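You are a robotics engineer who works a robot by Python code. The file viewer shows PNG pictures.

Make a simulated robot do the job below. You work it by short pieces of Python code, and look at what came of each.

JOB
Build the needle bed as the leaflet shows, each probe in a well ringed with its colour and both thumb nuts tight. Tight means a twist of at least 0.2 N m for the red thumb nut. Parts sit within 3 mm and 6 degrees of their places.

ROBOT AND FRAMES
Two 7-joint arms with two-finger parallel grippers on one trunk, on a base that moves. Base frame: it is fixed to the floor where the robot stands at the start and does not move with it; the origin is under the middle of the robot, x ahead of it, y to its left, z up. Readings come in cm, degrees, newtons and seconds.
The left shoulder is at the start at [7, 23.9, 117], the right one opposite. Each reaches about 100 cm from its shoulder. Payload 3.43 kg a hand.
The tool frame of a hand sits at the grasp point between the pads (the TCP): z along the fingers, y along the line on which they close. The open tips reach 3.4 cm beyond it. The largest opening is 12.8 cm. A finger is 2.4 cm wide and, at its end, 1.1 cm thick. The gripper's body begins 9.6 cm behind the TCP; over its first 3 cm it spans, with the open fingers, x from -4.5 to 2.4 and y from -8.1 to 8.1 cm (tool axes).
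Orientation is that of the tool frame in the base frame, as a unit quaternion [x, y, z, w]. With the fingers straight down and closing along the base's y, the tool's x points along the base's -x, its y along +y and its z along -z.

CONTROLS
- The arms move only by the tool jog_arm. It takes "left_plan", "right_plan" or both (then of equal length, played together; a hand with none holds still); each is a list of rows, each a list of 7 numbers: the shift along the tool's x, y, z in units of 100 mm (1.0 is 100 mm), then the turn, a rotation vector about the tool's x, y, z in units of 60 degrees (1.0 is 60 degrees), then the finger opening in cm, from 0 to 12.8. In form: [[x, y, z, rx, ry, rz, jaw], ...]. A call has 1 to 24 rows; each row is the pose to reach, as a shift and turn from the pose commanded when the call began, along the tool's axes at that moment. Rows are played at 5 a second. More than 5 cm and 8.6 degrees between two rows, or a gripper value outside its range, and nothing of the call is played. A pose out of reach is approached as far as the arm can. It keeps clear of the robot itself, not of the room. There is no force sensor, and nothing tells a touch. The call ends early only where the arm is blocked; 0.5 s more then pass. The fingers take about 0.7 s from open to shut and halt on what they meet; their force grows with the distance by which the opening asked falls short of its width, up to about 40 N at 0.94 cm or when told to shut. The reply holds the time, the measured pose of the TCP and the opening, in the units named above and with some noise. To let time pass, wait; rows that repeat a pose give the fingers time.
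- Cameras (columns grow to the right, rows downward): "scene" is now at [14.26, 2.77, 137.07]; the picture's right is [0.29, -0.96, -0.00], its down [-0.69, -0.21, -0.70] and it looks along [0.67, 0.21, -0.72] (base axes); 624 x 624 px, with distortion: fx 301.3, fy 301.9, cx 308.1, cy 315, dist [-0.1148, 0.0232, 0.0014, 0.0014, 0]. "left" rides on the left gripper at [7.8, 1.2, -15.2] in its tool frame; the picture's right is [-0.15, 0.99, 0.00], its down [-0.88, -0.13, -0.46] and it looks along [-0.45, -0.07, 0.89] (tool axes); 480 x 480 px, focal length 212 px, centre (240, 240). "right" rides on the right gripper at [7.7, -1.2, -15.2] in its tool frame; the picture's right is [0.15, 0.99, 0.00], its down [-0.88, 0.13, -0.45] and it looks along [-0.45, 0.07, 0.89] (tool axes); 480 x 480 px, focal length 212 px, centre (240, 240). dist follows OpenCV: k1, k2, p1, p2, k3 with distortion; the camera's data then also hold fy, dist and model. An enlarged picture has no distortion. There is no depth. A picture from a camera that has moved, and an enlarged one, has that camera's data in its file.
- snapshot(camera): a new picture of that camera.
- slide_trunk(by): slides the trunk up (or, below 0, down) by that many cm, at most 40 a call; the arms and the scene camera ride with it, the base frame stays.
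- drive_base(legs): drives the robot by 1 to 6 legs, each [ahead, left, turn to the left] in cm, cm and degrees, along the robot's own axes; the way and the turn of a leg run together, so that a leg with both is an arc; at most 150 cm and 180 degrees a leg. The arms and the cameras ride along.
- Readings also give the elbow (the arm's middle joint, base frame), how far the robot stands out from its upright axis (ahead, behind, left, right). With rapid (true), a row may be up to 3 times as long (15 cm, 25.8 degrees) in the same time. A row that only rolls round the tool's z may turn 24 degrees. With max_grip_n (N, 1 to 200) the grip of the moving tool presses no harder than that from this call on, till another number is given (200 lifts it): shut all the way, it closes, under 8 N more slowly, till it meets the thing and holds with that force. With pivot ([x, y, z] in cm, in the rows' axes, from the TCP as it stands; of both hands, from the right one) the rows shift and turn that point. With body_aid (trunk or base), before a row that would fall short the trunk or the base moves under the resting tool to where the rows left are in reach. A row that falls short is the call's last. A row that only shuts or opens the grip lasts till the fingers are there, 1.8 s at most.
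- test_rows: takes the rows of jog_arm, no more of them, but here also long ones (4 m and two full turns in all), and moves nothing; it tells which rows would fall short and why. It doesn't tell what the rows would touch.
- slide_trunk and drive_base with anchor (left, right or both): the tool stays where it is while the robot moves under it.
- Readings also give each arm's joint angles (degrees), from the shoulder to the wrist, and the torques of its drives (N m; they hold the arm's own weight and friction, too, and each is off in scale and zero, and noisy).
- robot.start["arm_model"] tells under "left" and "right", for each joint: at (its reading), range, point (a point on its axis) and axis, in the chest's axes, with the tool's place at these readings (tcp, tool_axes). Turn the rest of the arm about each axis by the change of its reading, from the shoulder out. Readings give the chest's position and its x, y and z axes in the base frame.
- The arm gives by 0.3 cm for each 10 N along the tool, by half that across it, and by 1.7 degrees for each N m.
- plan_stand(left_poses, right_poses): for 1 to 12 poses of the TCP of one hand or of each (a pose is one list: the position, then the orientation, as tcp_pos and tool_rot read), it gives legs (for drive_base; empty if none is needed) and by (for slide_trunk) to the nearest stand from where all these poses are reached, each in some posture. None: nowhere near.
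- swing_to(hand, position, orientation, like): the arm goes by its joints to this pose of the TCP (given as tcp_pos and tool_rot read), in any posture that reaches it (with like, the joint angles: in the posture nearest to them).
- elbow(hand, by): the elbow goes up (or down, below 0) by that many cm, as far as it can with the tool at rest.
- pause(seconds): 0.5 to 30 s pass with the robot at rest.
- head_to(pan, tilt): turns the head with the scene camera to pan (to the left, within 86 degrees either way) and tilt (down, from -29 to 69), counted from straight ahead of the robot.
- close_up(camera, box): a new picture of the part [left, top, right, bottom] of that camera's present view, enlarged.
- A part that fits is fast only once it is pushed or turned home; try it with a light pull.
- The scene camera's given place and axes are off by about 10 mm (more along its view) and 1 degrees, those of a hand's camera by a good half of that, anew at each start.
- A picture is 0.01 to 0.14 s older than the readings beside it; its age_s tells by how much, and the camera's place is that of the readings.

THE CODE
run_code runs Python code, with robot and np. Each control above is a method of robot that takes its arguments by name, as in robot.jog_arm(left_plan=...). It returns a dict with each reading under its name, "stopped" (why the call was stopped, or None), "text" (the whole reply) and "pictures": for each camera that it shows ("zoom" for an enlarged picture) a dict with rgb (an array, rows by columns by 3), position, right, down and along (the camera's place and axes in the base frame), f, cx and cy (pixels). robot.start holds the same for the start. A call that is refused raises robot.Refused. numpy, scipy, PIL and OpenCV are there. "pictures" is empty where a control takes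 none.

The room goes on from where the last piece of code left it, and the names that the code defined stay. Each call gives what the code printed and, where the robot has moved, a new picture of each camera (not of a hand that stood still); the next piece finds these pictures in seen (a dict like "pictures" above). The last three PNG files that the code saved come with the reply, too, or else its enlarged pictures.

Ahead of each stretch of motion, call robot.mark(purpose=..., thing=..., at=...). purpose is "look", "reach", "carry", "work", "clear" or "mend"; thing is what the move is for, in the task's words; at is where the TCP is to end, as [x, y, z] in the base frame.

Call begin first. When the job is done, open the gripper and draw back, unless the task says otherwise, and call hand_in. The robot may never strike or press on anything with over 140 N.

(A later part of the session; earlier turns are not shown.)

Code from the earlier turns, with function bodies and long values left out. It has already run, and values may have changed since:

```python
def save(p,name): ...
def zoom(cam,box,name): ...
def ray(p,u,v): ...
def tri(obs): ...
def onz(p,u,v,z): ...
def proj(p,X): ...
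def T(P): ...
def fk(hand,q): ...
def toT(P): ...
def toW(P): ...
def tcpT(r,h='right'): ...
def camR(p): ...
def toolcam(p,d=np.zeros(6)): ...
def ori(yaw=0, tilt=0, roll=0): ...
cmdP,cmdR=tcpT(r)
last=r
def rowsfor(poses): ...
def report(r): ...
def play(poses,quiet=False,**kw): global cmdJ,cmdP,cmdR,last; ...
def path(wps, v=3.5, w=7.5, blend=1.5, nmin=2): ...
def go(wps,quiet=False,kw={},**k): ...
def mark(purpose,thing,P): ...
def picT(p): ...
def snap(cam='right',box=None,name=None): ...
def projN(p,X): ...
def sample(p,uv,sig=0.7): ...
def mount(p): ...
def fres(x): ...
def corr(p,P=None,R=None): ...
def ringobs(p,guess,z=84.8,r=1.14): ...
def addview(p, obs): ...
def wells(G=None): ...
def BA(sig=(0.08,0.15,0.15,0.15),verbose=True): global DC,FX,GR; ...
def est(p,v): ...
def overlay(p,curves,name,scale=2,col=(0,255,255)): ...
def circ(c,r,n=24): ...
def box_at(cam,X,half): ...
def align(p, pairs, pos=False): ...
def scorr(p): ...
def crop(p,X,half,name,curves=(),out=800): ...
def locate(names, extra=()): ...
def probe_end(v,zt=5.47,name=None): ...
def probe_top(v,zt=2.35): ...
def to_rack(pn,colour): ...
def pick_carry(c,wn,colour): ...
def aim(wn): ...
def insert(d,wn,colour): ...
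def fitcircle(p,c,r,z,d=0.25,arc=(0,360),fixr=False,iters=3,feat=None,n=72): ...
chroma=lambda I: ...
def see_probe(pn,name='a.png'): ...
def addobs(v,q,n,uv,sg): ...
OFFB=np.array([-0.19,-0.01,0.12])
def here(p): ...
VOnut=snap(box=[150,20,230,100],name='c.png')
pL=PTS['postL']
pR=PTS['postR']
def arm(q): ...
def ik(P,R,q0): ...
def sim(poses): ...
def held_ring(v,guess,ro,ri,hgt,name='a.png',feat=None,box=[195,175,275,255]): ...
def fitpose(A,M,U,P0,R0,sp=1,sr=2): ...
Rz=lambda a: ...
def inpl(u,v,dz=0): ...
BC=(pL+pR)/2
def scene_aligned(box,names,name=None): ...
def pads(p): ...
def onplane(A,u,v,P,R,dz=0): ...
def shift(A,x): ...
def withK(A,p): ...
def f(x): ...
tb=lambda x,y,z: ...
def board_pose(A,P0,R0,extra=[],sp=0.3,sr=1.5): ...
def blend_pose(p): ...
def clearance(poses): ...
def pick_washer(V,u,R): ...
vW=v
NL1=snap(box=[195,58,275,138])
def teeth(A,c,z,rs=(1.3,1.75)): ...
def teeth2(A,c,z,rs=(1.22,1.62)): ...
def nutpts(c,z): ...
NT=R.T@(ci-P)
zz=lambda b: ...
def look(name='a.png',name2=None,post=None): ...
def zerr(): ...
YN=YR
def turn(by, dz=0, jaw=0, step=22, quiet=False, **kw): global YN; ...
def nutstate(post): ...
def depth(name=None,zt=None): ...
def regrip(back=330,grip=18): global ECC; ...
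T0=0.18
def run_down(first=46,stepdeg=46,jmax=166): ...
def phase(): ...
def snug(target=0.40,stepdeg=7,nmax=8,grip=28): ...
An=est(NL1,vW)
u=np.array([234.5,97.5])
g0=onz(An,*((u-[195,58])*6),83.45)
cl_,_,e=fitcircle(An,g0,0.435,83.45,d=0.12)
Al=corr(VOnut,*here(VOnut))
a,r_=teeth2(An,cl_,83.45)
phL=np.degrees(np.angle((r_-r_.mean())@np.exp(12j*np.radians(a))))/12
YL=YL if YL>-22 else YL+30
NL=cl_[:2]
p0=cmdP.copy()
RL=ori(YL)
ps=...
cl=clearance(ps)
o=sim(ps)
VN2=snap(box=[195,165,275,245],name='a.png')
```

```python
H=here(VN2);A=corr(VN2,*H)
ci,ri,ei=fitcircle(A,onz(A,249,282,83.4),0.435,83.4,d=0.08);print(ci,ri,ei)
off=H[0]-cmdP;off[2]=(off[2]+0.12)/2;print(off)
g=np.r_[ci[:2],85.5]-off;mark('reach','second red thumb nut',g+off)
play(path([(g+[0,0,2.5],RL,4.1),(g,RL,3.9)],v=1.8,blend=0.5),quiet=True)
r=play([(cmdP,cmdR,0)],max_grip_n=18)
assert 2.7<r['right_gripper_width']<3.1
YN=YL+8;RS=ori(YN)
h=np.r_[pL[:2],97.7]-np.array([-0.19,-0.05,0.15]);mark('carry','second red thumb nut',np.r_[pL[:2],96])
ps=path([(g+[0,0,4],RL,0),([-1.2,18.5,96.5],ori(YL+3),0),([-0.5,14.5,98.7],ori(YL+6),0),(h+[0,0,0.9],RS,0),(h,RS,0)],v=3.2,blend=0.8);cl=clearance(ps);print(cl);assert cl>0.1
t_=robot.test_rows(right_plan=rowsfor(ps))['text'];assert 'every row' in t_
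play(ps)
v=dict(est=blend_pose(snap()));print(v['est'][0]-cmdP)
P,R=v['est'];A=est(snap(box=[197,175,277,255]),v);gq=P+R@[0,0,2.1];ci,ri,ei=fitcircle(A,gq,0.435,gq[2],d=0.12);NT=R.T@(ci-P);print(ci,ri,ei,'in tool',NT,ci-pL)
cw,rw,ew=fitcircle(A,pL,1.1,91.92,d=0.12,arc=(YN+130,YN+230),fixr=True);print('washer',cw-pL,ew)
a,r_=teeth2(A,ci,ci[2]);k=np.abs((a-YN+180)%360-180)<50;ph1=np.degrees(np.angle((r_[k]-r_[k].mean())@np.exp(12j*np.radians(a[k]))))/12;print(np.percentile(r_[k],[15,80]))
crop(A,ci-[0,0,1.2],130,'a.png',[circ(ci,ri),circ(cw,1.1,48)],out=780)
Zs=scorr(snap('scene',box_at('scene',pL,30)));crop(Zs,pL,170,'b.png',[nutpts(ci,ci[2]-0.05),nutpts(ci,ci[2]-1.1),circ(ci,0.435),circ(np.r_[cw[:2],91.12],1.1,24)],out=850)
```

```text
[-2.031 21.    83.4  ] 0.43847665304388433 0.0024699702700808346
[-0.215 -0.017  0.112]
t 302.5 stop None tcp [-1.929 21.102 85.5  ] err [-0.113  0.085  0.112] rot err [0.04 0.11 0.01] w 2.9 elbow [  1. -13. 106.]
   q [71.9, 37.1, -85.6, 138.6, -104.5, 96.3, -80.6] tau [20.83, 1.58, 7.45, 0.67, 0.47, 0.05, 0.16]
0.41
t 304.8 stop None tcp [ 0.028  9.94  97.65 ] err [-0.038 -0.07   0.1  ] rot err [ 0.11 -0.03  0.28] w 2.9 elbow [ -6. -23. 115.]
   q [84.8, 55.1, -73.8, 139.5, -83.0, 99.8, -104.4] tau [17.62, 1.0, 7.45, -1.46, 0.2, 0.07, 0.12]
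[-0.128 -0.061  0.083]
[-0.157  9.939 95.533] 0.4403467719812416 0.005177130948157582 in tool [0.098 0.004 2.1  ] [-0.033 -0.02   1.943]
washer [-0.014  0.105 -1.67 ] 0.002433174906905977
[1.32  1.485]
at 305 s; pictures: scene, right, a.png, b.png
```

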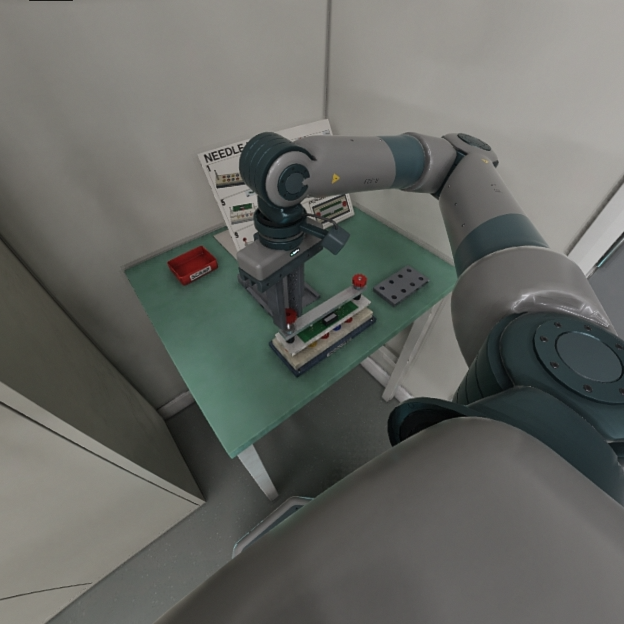

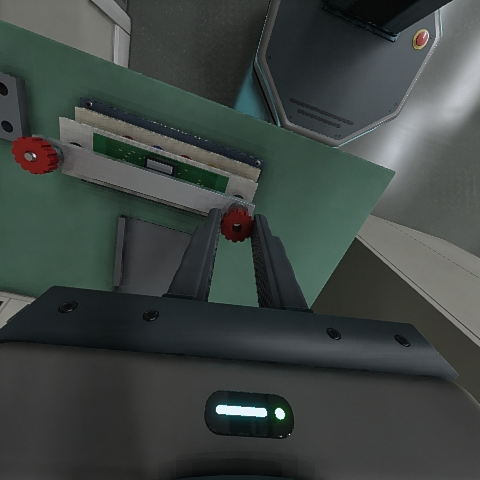

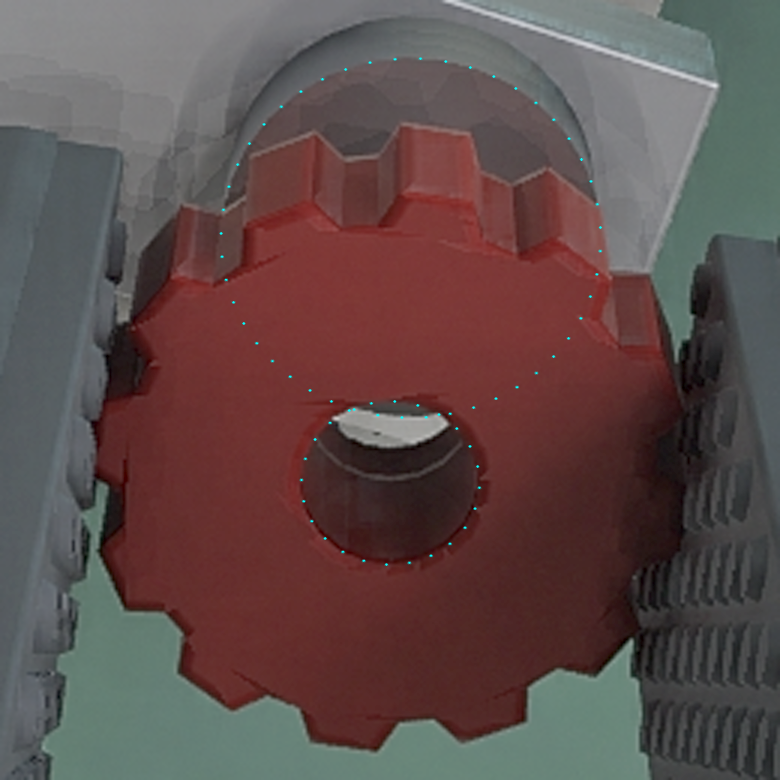

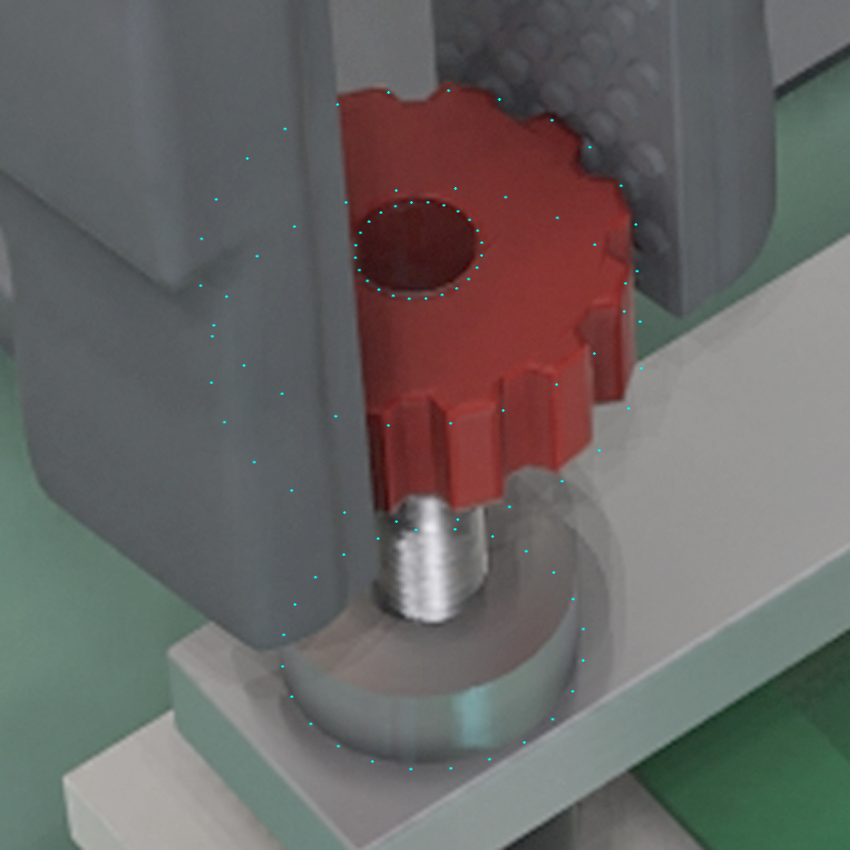

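```python
xy=cmdP[:2]+[0.02,0.105]
r=play([(np.r_[xy,z],RS,0) for z in (97.25,97.0,96.7,96.3,95.9,95.63)])
print('give',zerr());NT[2]=2.05
depth('a.png');
```

```text
t 306.4 stop None tcp [ 0.03  10.018 96.14 ] err [-0.056 -0.096  0.51 ] rot err [-0.03 -0.11  0.02] w 2.9 elbow [ -6. -23. 114.]
   q [82.8, 55.2, -74.7, 139.8, -85.8, 99.0, -104.5] tau [14.99, 0.04, 5.15, -1.25, 0.55, 0.06, 0.12]
give 0.45883913589049996
tip below top 0.253 (fit 0.0015, bore fit 0.0016) bore in tool [ 0.108 -0.007  2.05 ]
at 306 s; pictures: scene, right, a.png
```

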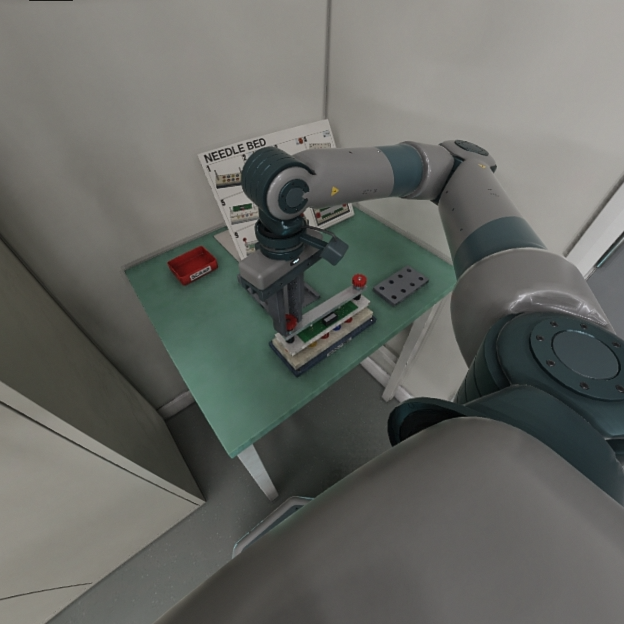

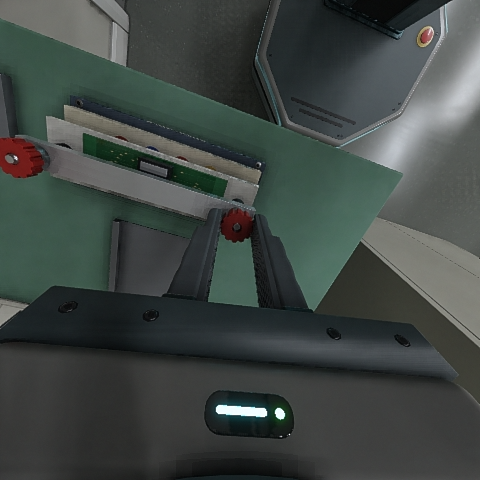

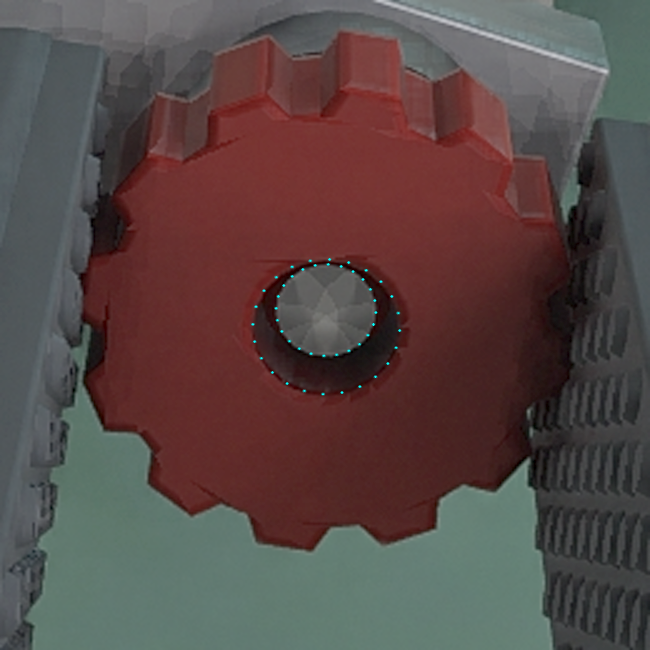

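```python
ECC=np.array([0.10,-0.005,0]);AX=cmdP[:2]+(cmdR@ECC)[:2]
mark('work','second red thumb nut',np.r_[pL[:2],95.3])
r=turn(270,dz=0.0,step=23);d1=depth()
assert d1<0.21
for k in range(3):
    regrip();NT[2]=1.92
    r=turn(330,dz=-0.115,step=23.7);d2=depth('a.png')
    assert d2<d1-0.06 and r['right_joint torques'][6]-T0<0.12
    d1=d2
```

```text
t 309.5 stop None tcp [-0.138  9.978 95.87 ] err [-0.105 -0.213  0.24 ] rot err [0.   0.   0.19] w 2.89 elbow [ -6. -23. 116.]
   q [85.2, 55.4, -79.0, 140.1, -86.5, 96.6, 165.6] tau [15.84, 0.34, 6.64, -1.21, 0.34, -0.25, 0.18]
tip below top 0.176 (fit 0.0013, bore fit 0.0017) bore in tool [ 0.096 -0.004  2.05 ]
regrip: width 2.89 J7 -164.2 tau7 open 0.11 shut [17.74, 1.79, 7.9, -1.06, 0.53, 0.06, 0.18]
t 318.1 stop None tcp [-0.203  9.995 95.62 ] err [-0.191 -0.099  0.105] rot err [-0.1  -0.06  0.19] w 2.89 elbow [ -7. -23. 115.]
   q [84.5, 55.6, -78.9, 140.2, -87.2, 96.6, 165.5] tau [16.47, 0.06, 6.9, -0.71, 0.71, 0.06, 0.23]
tip below top 0.068 (fit 0.0011, bore fit 0.0011) bore in tool [-0.029 -0.005  1.92 ]
regrip: width 2.86 J7 -164.4 tau7 open 0.14 shut [18.36, 1.59, 7.5, -0.61, 0.55, 0.13, 0.18]
t 326.6 stop None tcp [-0.151  9.963 95.45 ] err [-0.139 -0.131  0.05 ] rot err [0.1  0.06 0.09] w 2.86 elbow [ -7. -23. 115.]
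   q [84.9, 55.7, -79.0, 140.1, -86.8, 96.4, 165.4] tau [17.72, 0.68, 7.91, -0.66, 0.6, 0.12, 0.19]
tip below top -0.048 (fit 0.0015, bore fit 0.0015) bore in tool [-0.058 -0.002  1.92 ]
regrip: width 2.87 J7 -164.5 tau7 open 0.14 shut [17.73, 1.83, 7.73, -0.69, 0.64, -0.02, 0.1]
t 335.1 stop None tcp [-0.182 10.003 95.38 ] err [-0.17  -0.09   0.095] rot err [0.   0.   0.19] w 2.87 elbow [ -7. -23. 115.]
   q [85.1, 55.6, -79.2, 140.1, -86.7, 96.5, 165.4] tau [16.87, 0.07, 7.17, -0.92, 0.61, -0.03, 0.21]
tip below top -0.174 (fit 0.0017, bore fit 0.0016) bore in tool [-0.029 -0.005  1.92 ]
at 335 s; pictures: scene, right, a.png
```

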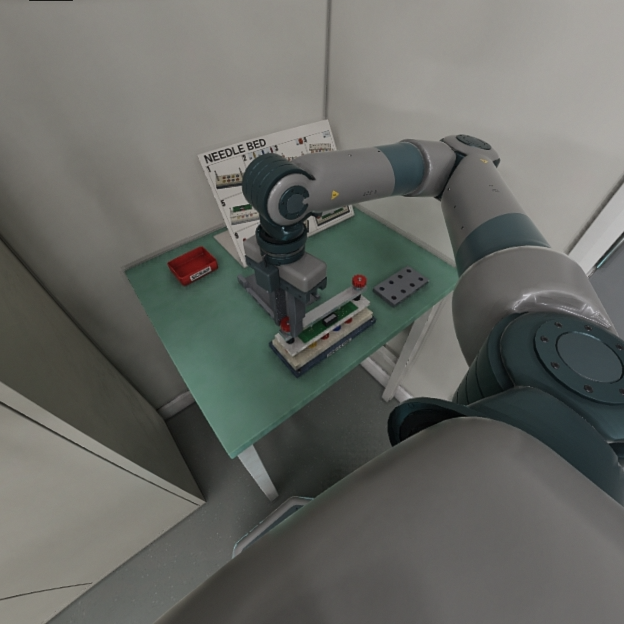

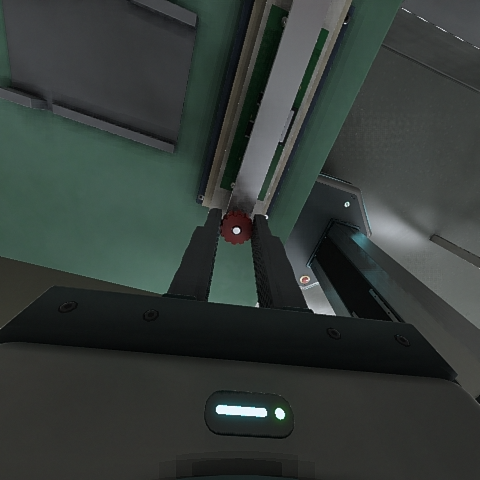

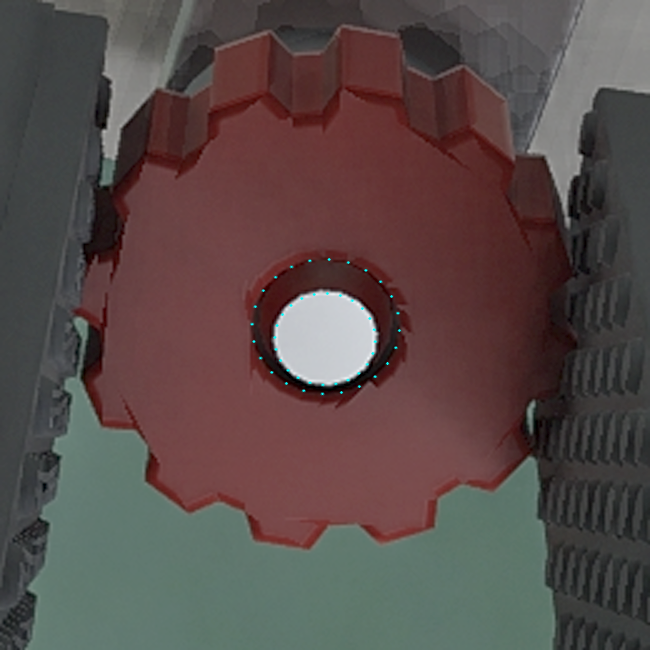

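```python
regrip(back=255,grip=30);print('phase',phase())
hit=run_down(first=135,stepdeg=18);print(hit,'phase',phase())
if hit:
    for i in range(6):
        if last['right_joint torques'][6]-T0>0.35: break
        r=turn(6,quiet=True);t=r['right_joint torques'][6]
        print('J7',r['right_joint angles'][6],'net',round(t-T0,2),'w',r['right_gripper_width'],'rib phase in hand',round(phase(),1))
depth('a.png');
```

```text
regrip: width 2.89 J7 -89.3 tau7 open 0.15 shut [16.91, 1.37, 6.9, -0.98, 0.62, -0.14, 0.19]
phase 13.210329649316742
J7 45.7 tau7 0.18 lag 0.05 w 2.89
J7 63.5 tau7 0.3 lag 0.23 w 2.89
True phase 13.12854904131173
J7 69.5 net 0.06 w 2.89 rib phase in hand 13.1
J7 75.6 net 0.06 w 2.89 rib phase in hand 13.2
J7 81.6 net 0.08 w 2.89 rib phase in hand 13.2
J7 87.3 net 0.01 w 2.89 rib phase in hand 13.4
J7 93.2 net 0.12 w 2.89 rib phase in hand 13.4
J7 99.2 net 0.15 w 2.89 rib phase in hand 14.3
tip below top -0.227 (fit 0.0023, bore fit 0.0028) bore in tool [-0.002 -0.013  1.92 ]
at 346 s; pictures: scene, right, a.png
```

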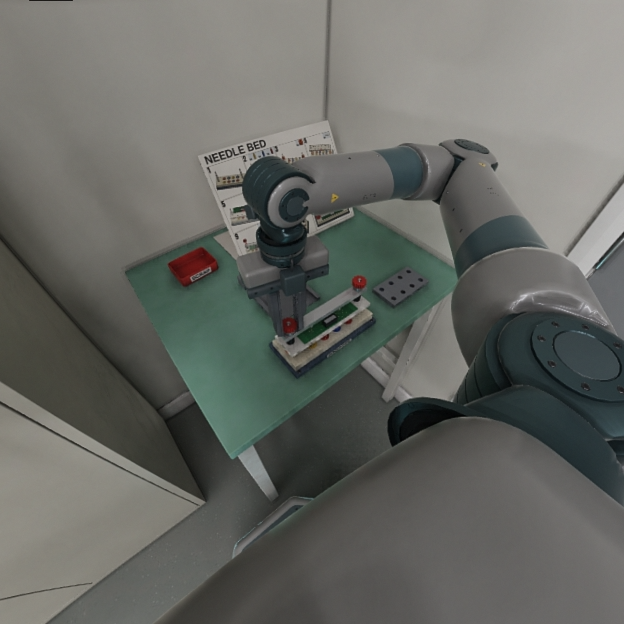

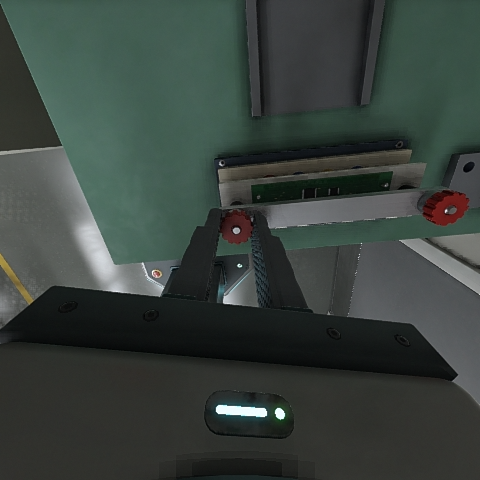

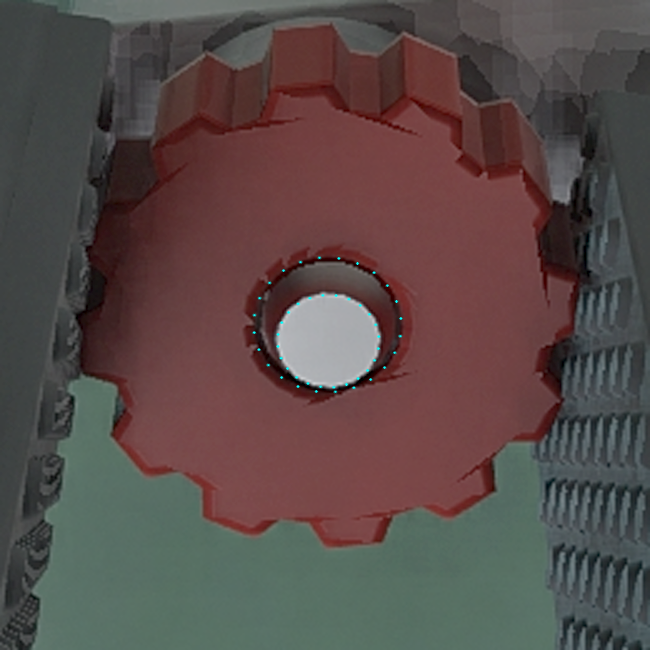

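```python
for i in range(6):
    r=turn(8,quiet=True);t=r['right_joint torques'][6]
    print('J7',r['right_joint angles'][6],'net',round(t-T0,2),'w',r['right_gripper_width'],'rib phase in hand',round(phase(),1))
    if t-T0>0.36: break
print([robot.pause(seconds=0.5)['right_joint torques'][6] for _ in range(2)])
depth('a.png');
```

```text
J7 107.2 net 0.18 w 2.83 rib phase in hand -10.9
J7 115.0 net 0.31 w 2.83 rib phase in hand -10.1
J7 122.6 net 0.36 w 2.83 rib phase in hand -8.3
[0.4, 0.39]
tip below top -0.240 (fit 0.0021, bore fit 0.0025) bore in tool [ 0.019 -0.011  1.92 ]
at 350 s; pictures: scene, right, a.png
```

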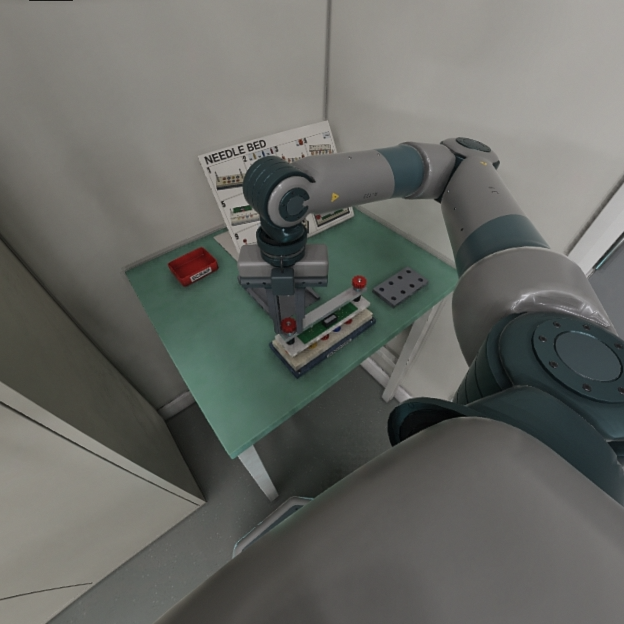

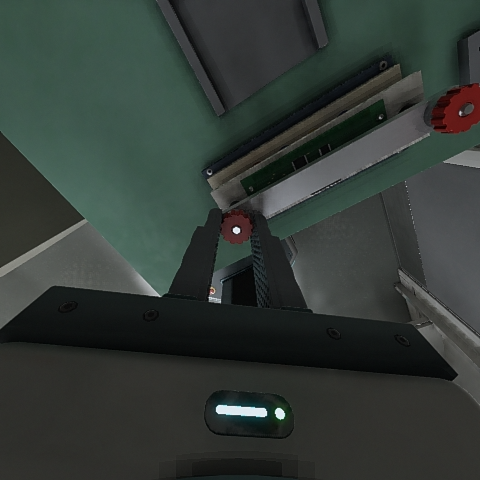

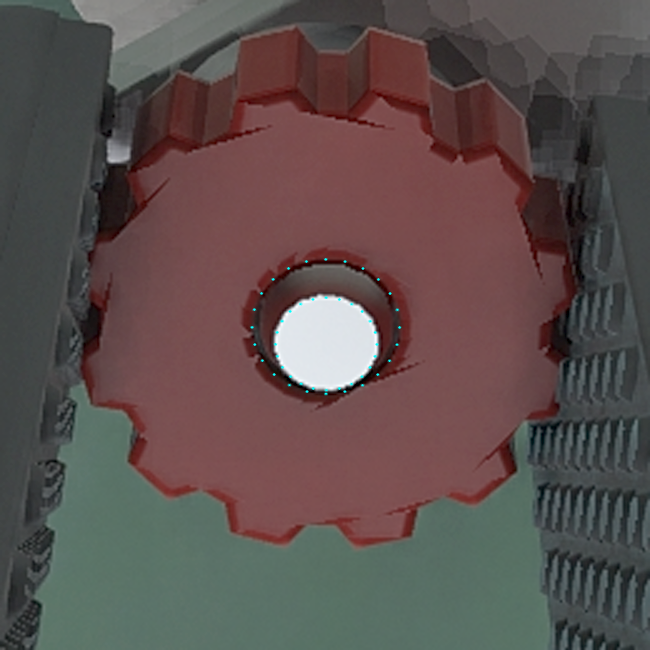

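```python
mark('clear','second red thumb nut',[5,19,110])
play([(cmdP,cmdR,4.2)],quiet=True);p0=cmdP.copy()
ps=path([(np.r_[p0[:2],100],cmdR,5),([5,19,110],cmdR,9)],v=3.5,blend=1)
t_=robot.test_rows(right_plan=rowsfor(ps))['text'];assert 'every row' in t_
play(ps)
B=scene_aligned([268,262,383,377],['Fy1','Fr2','Fb3','Fr4'],'a.png')
snap('scene',[110,110,480,480],'b.png')
F=snap();A=corr(F,*here(F));u=projN(A,[0,0.75,90])[0];h_=90;u=np.clip(u,h_,480-h_);snap(box=[u[0]-h_,u[1]-h_,u[0]+h_,u[1]+h_],name='c.png');
```

```text
t 352.3 stop None tcp [  4.836  18.825 110.01 ] err [-0.164 -0.175  0.01 ] rot err [-0.01  0.16  0.12] w 9.03 elbow [  0. -14. 126.]
   q [103.1, 38.8, -76.6, 123.7, -69.1, 101.8, 127.4] tau [22.82, -2.5, 8.63, -3.88, 0.18, -0.07, 0.15]
scene aligned on ['Fr2', 'Fb3', 'Fr4'] [-0.001  0.    -0.006] 0.24
at 352 s; pictures: scene, right, a.png, b.png, c.png
```

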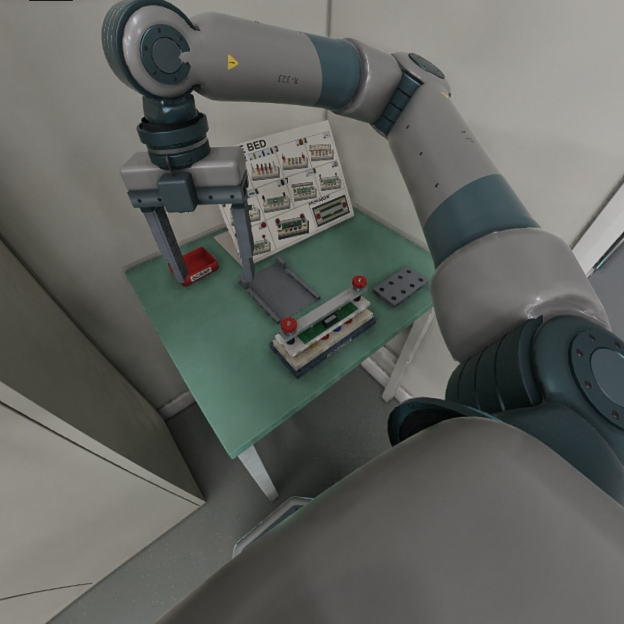

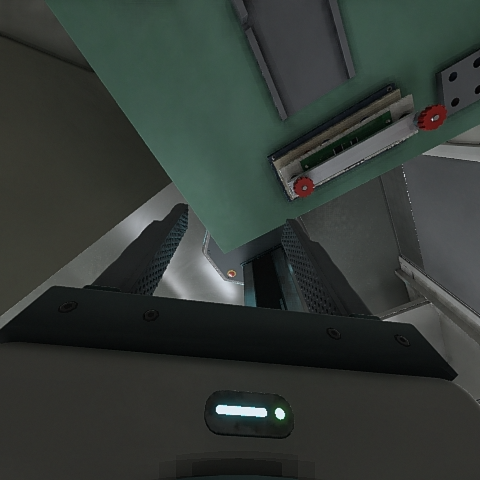

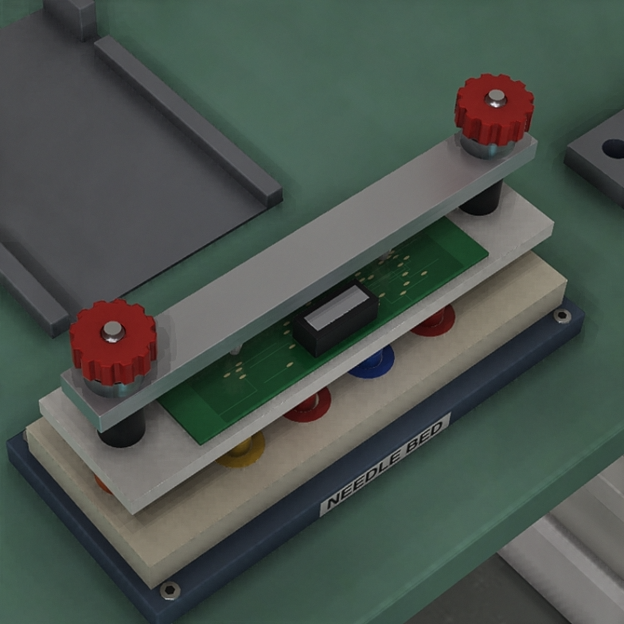

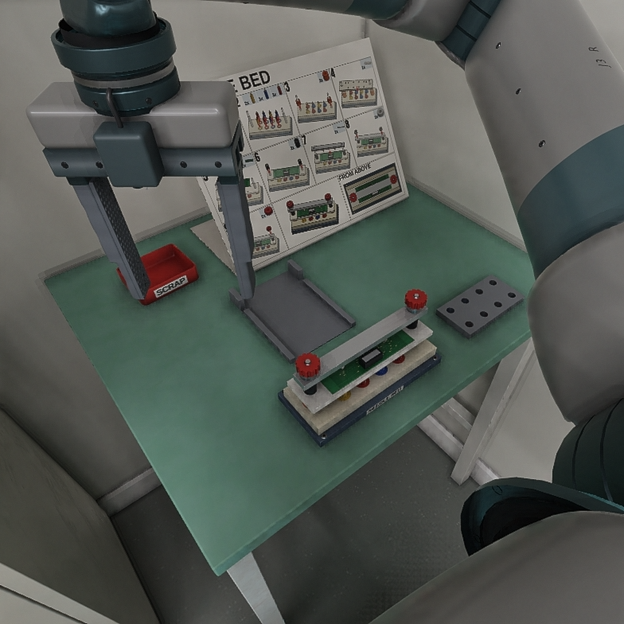

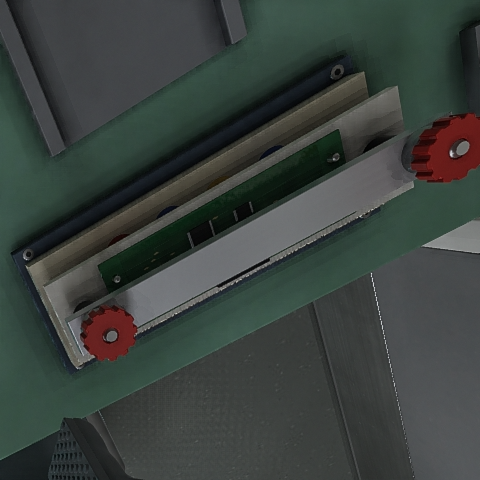

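```python
B=scorr(snap('scene',[268,262,383,377]))
B,x,e=align(B,[(pL,(112,329.5)),(pR,(496.5,96))]);print(x[:3],e)
def rect(w,l,z): return np.array([[BC[0]+sx*w/2,BC[1]+y,z] for sx in(-1,1) for y in np.linspace(-l/2,l/2,9)])
overlay(B,[rect(5.76,21.6,87.69),rect(5.0,14.8,87.85),rect(2.36,21.6,91.1)]+[circ(np.r_[p_[:2],93.32],1.49,24) for p_ in(pL,pR)],'a.png',scale=1.7)
```

```text
[0.    0.    0.001] 1.1505273453809224
at 352 s; pictures: a.png
```

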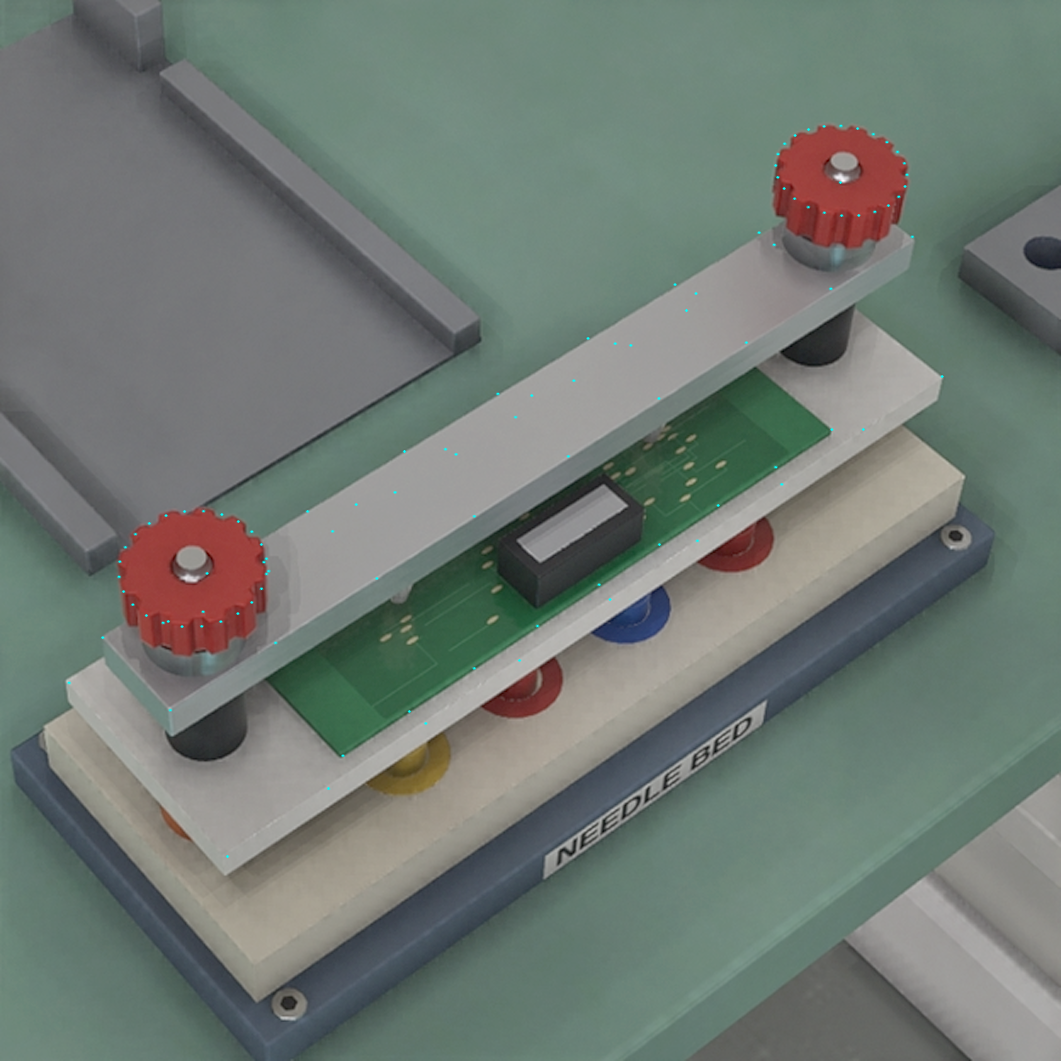

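Request:
hand_in()

```text
Handed in.
```

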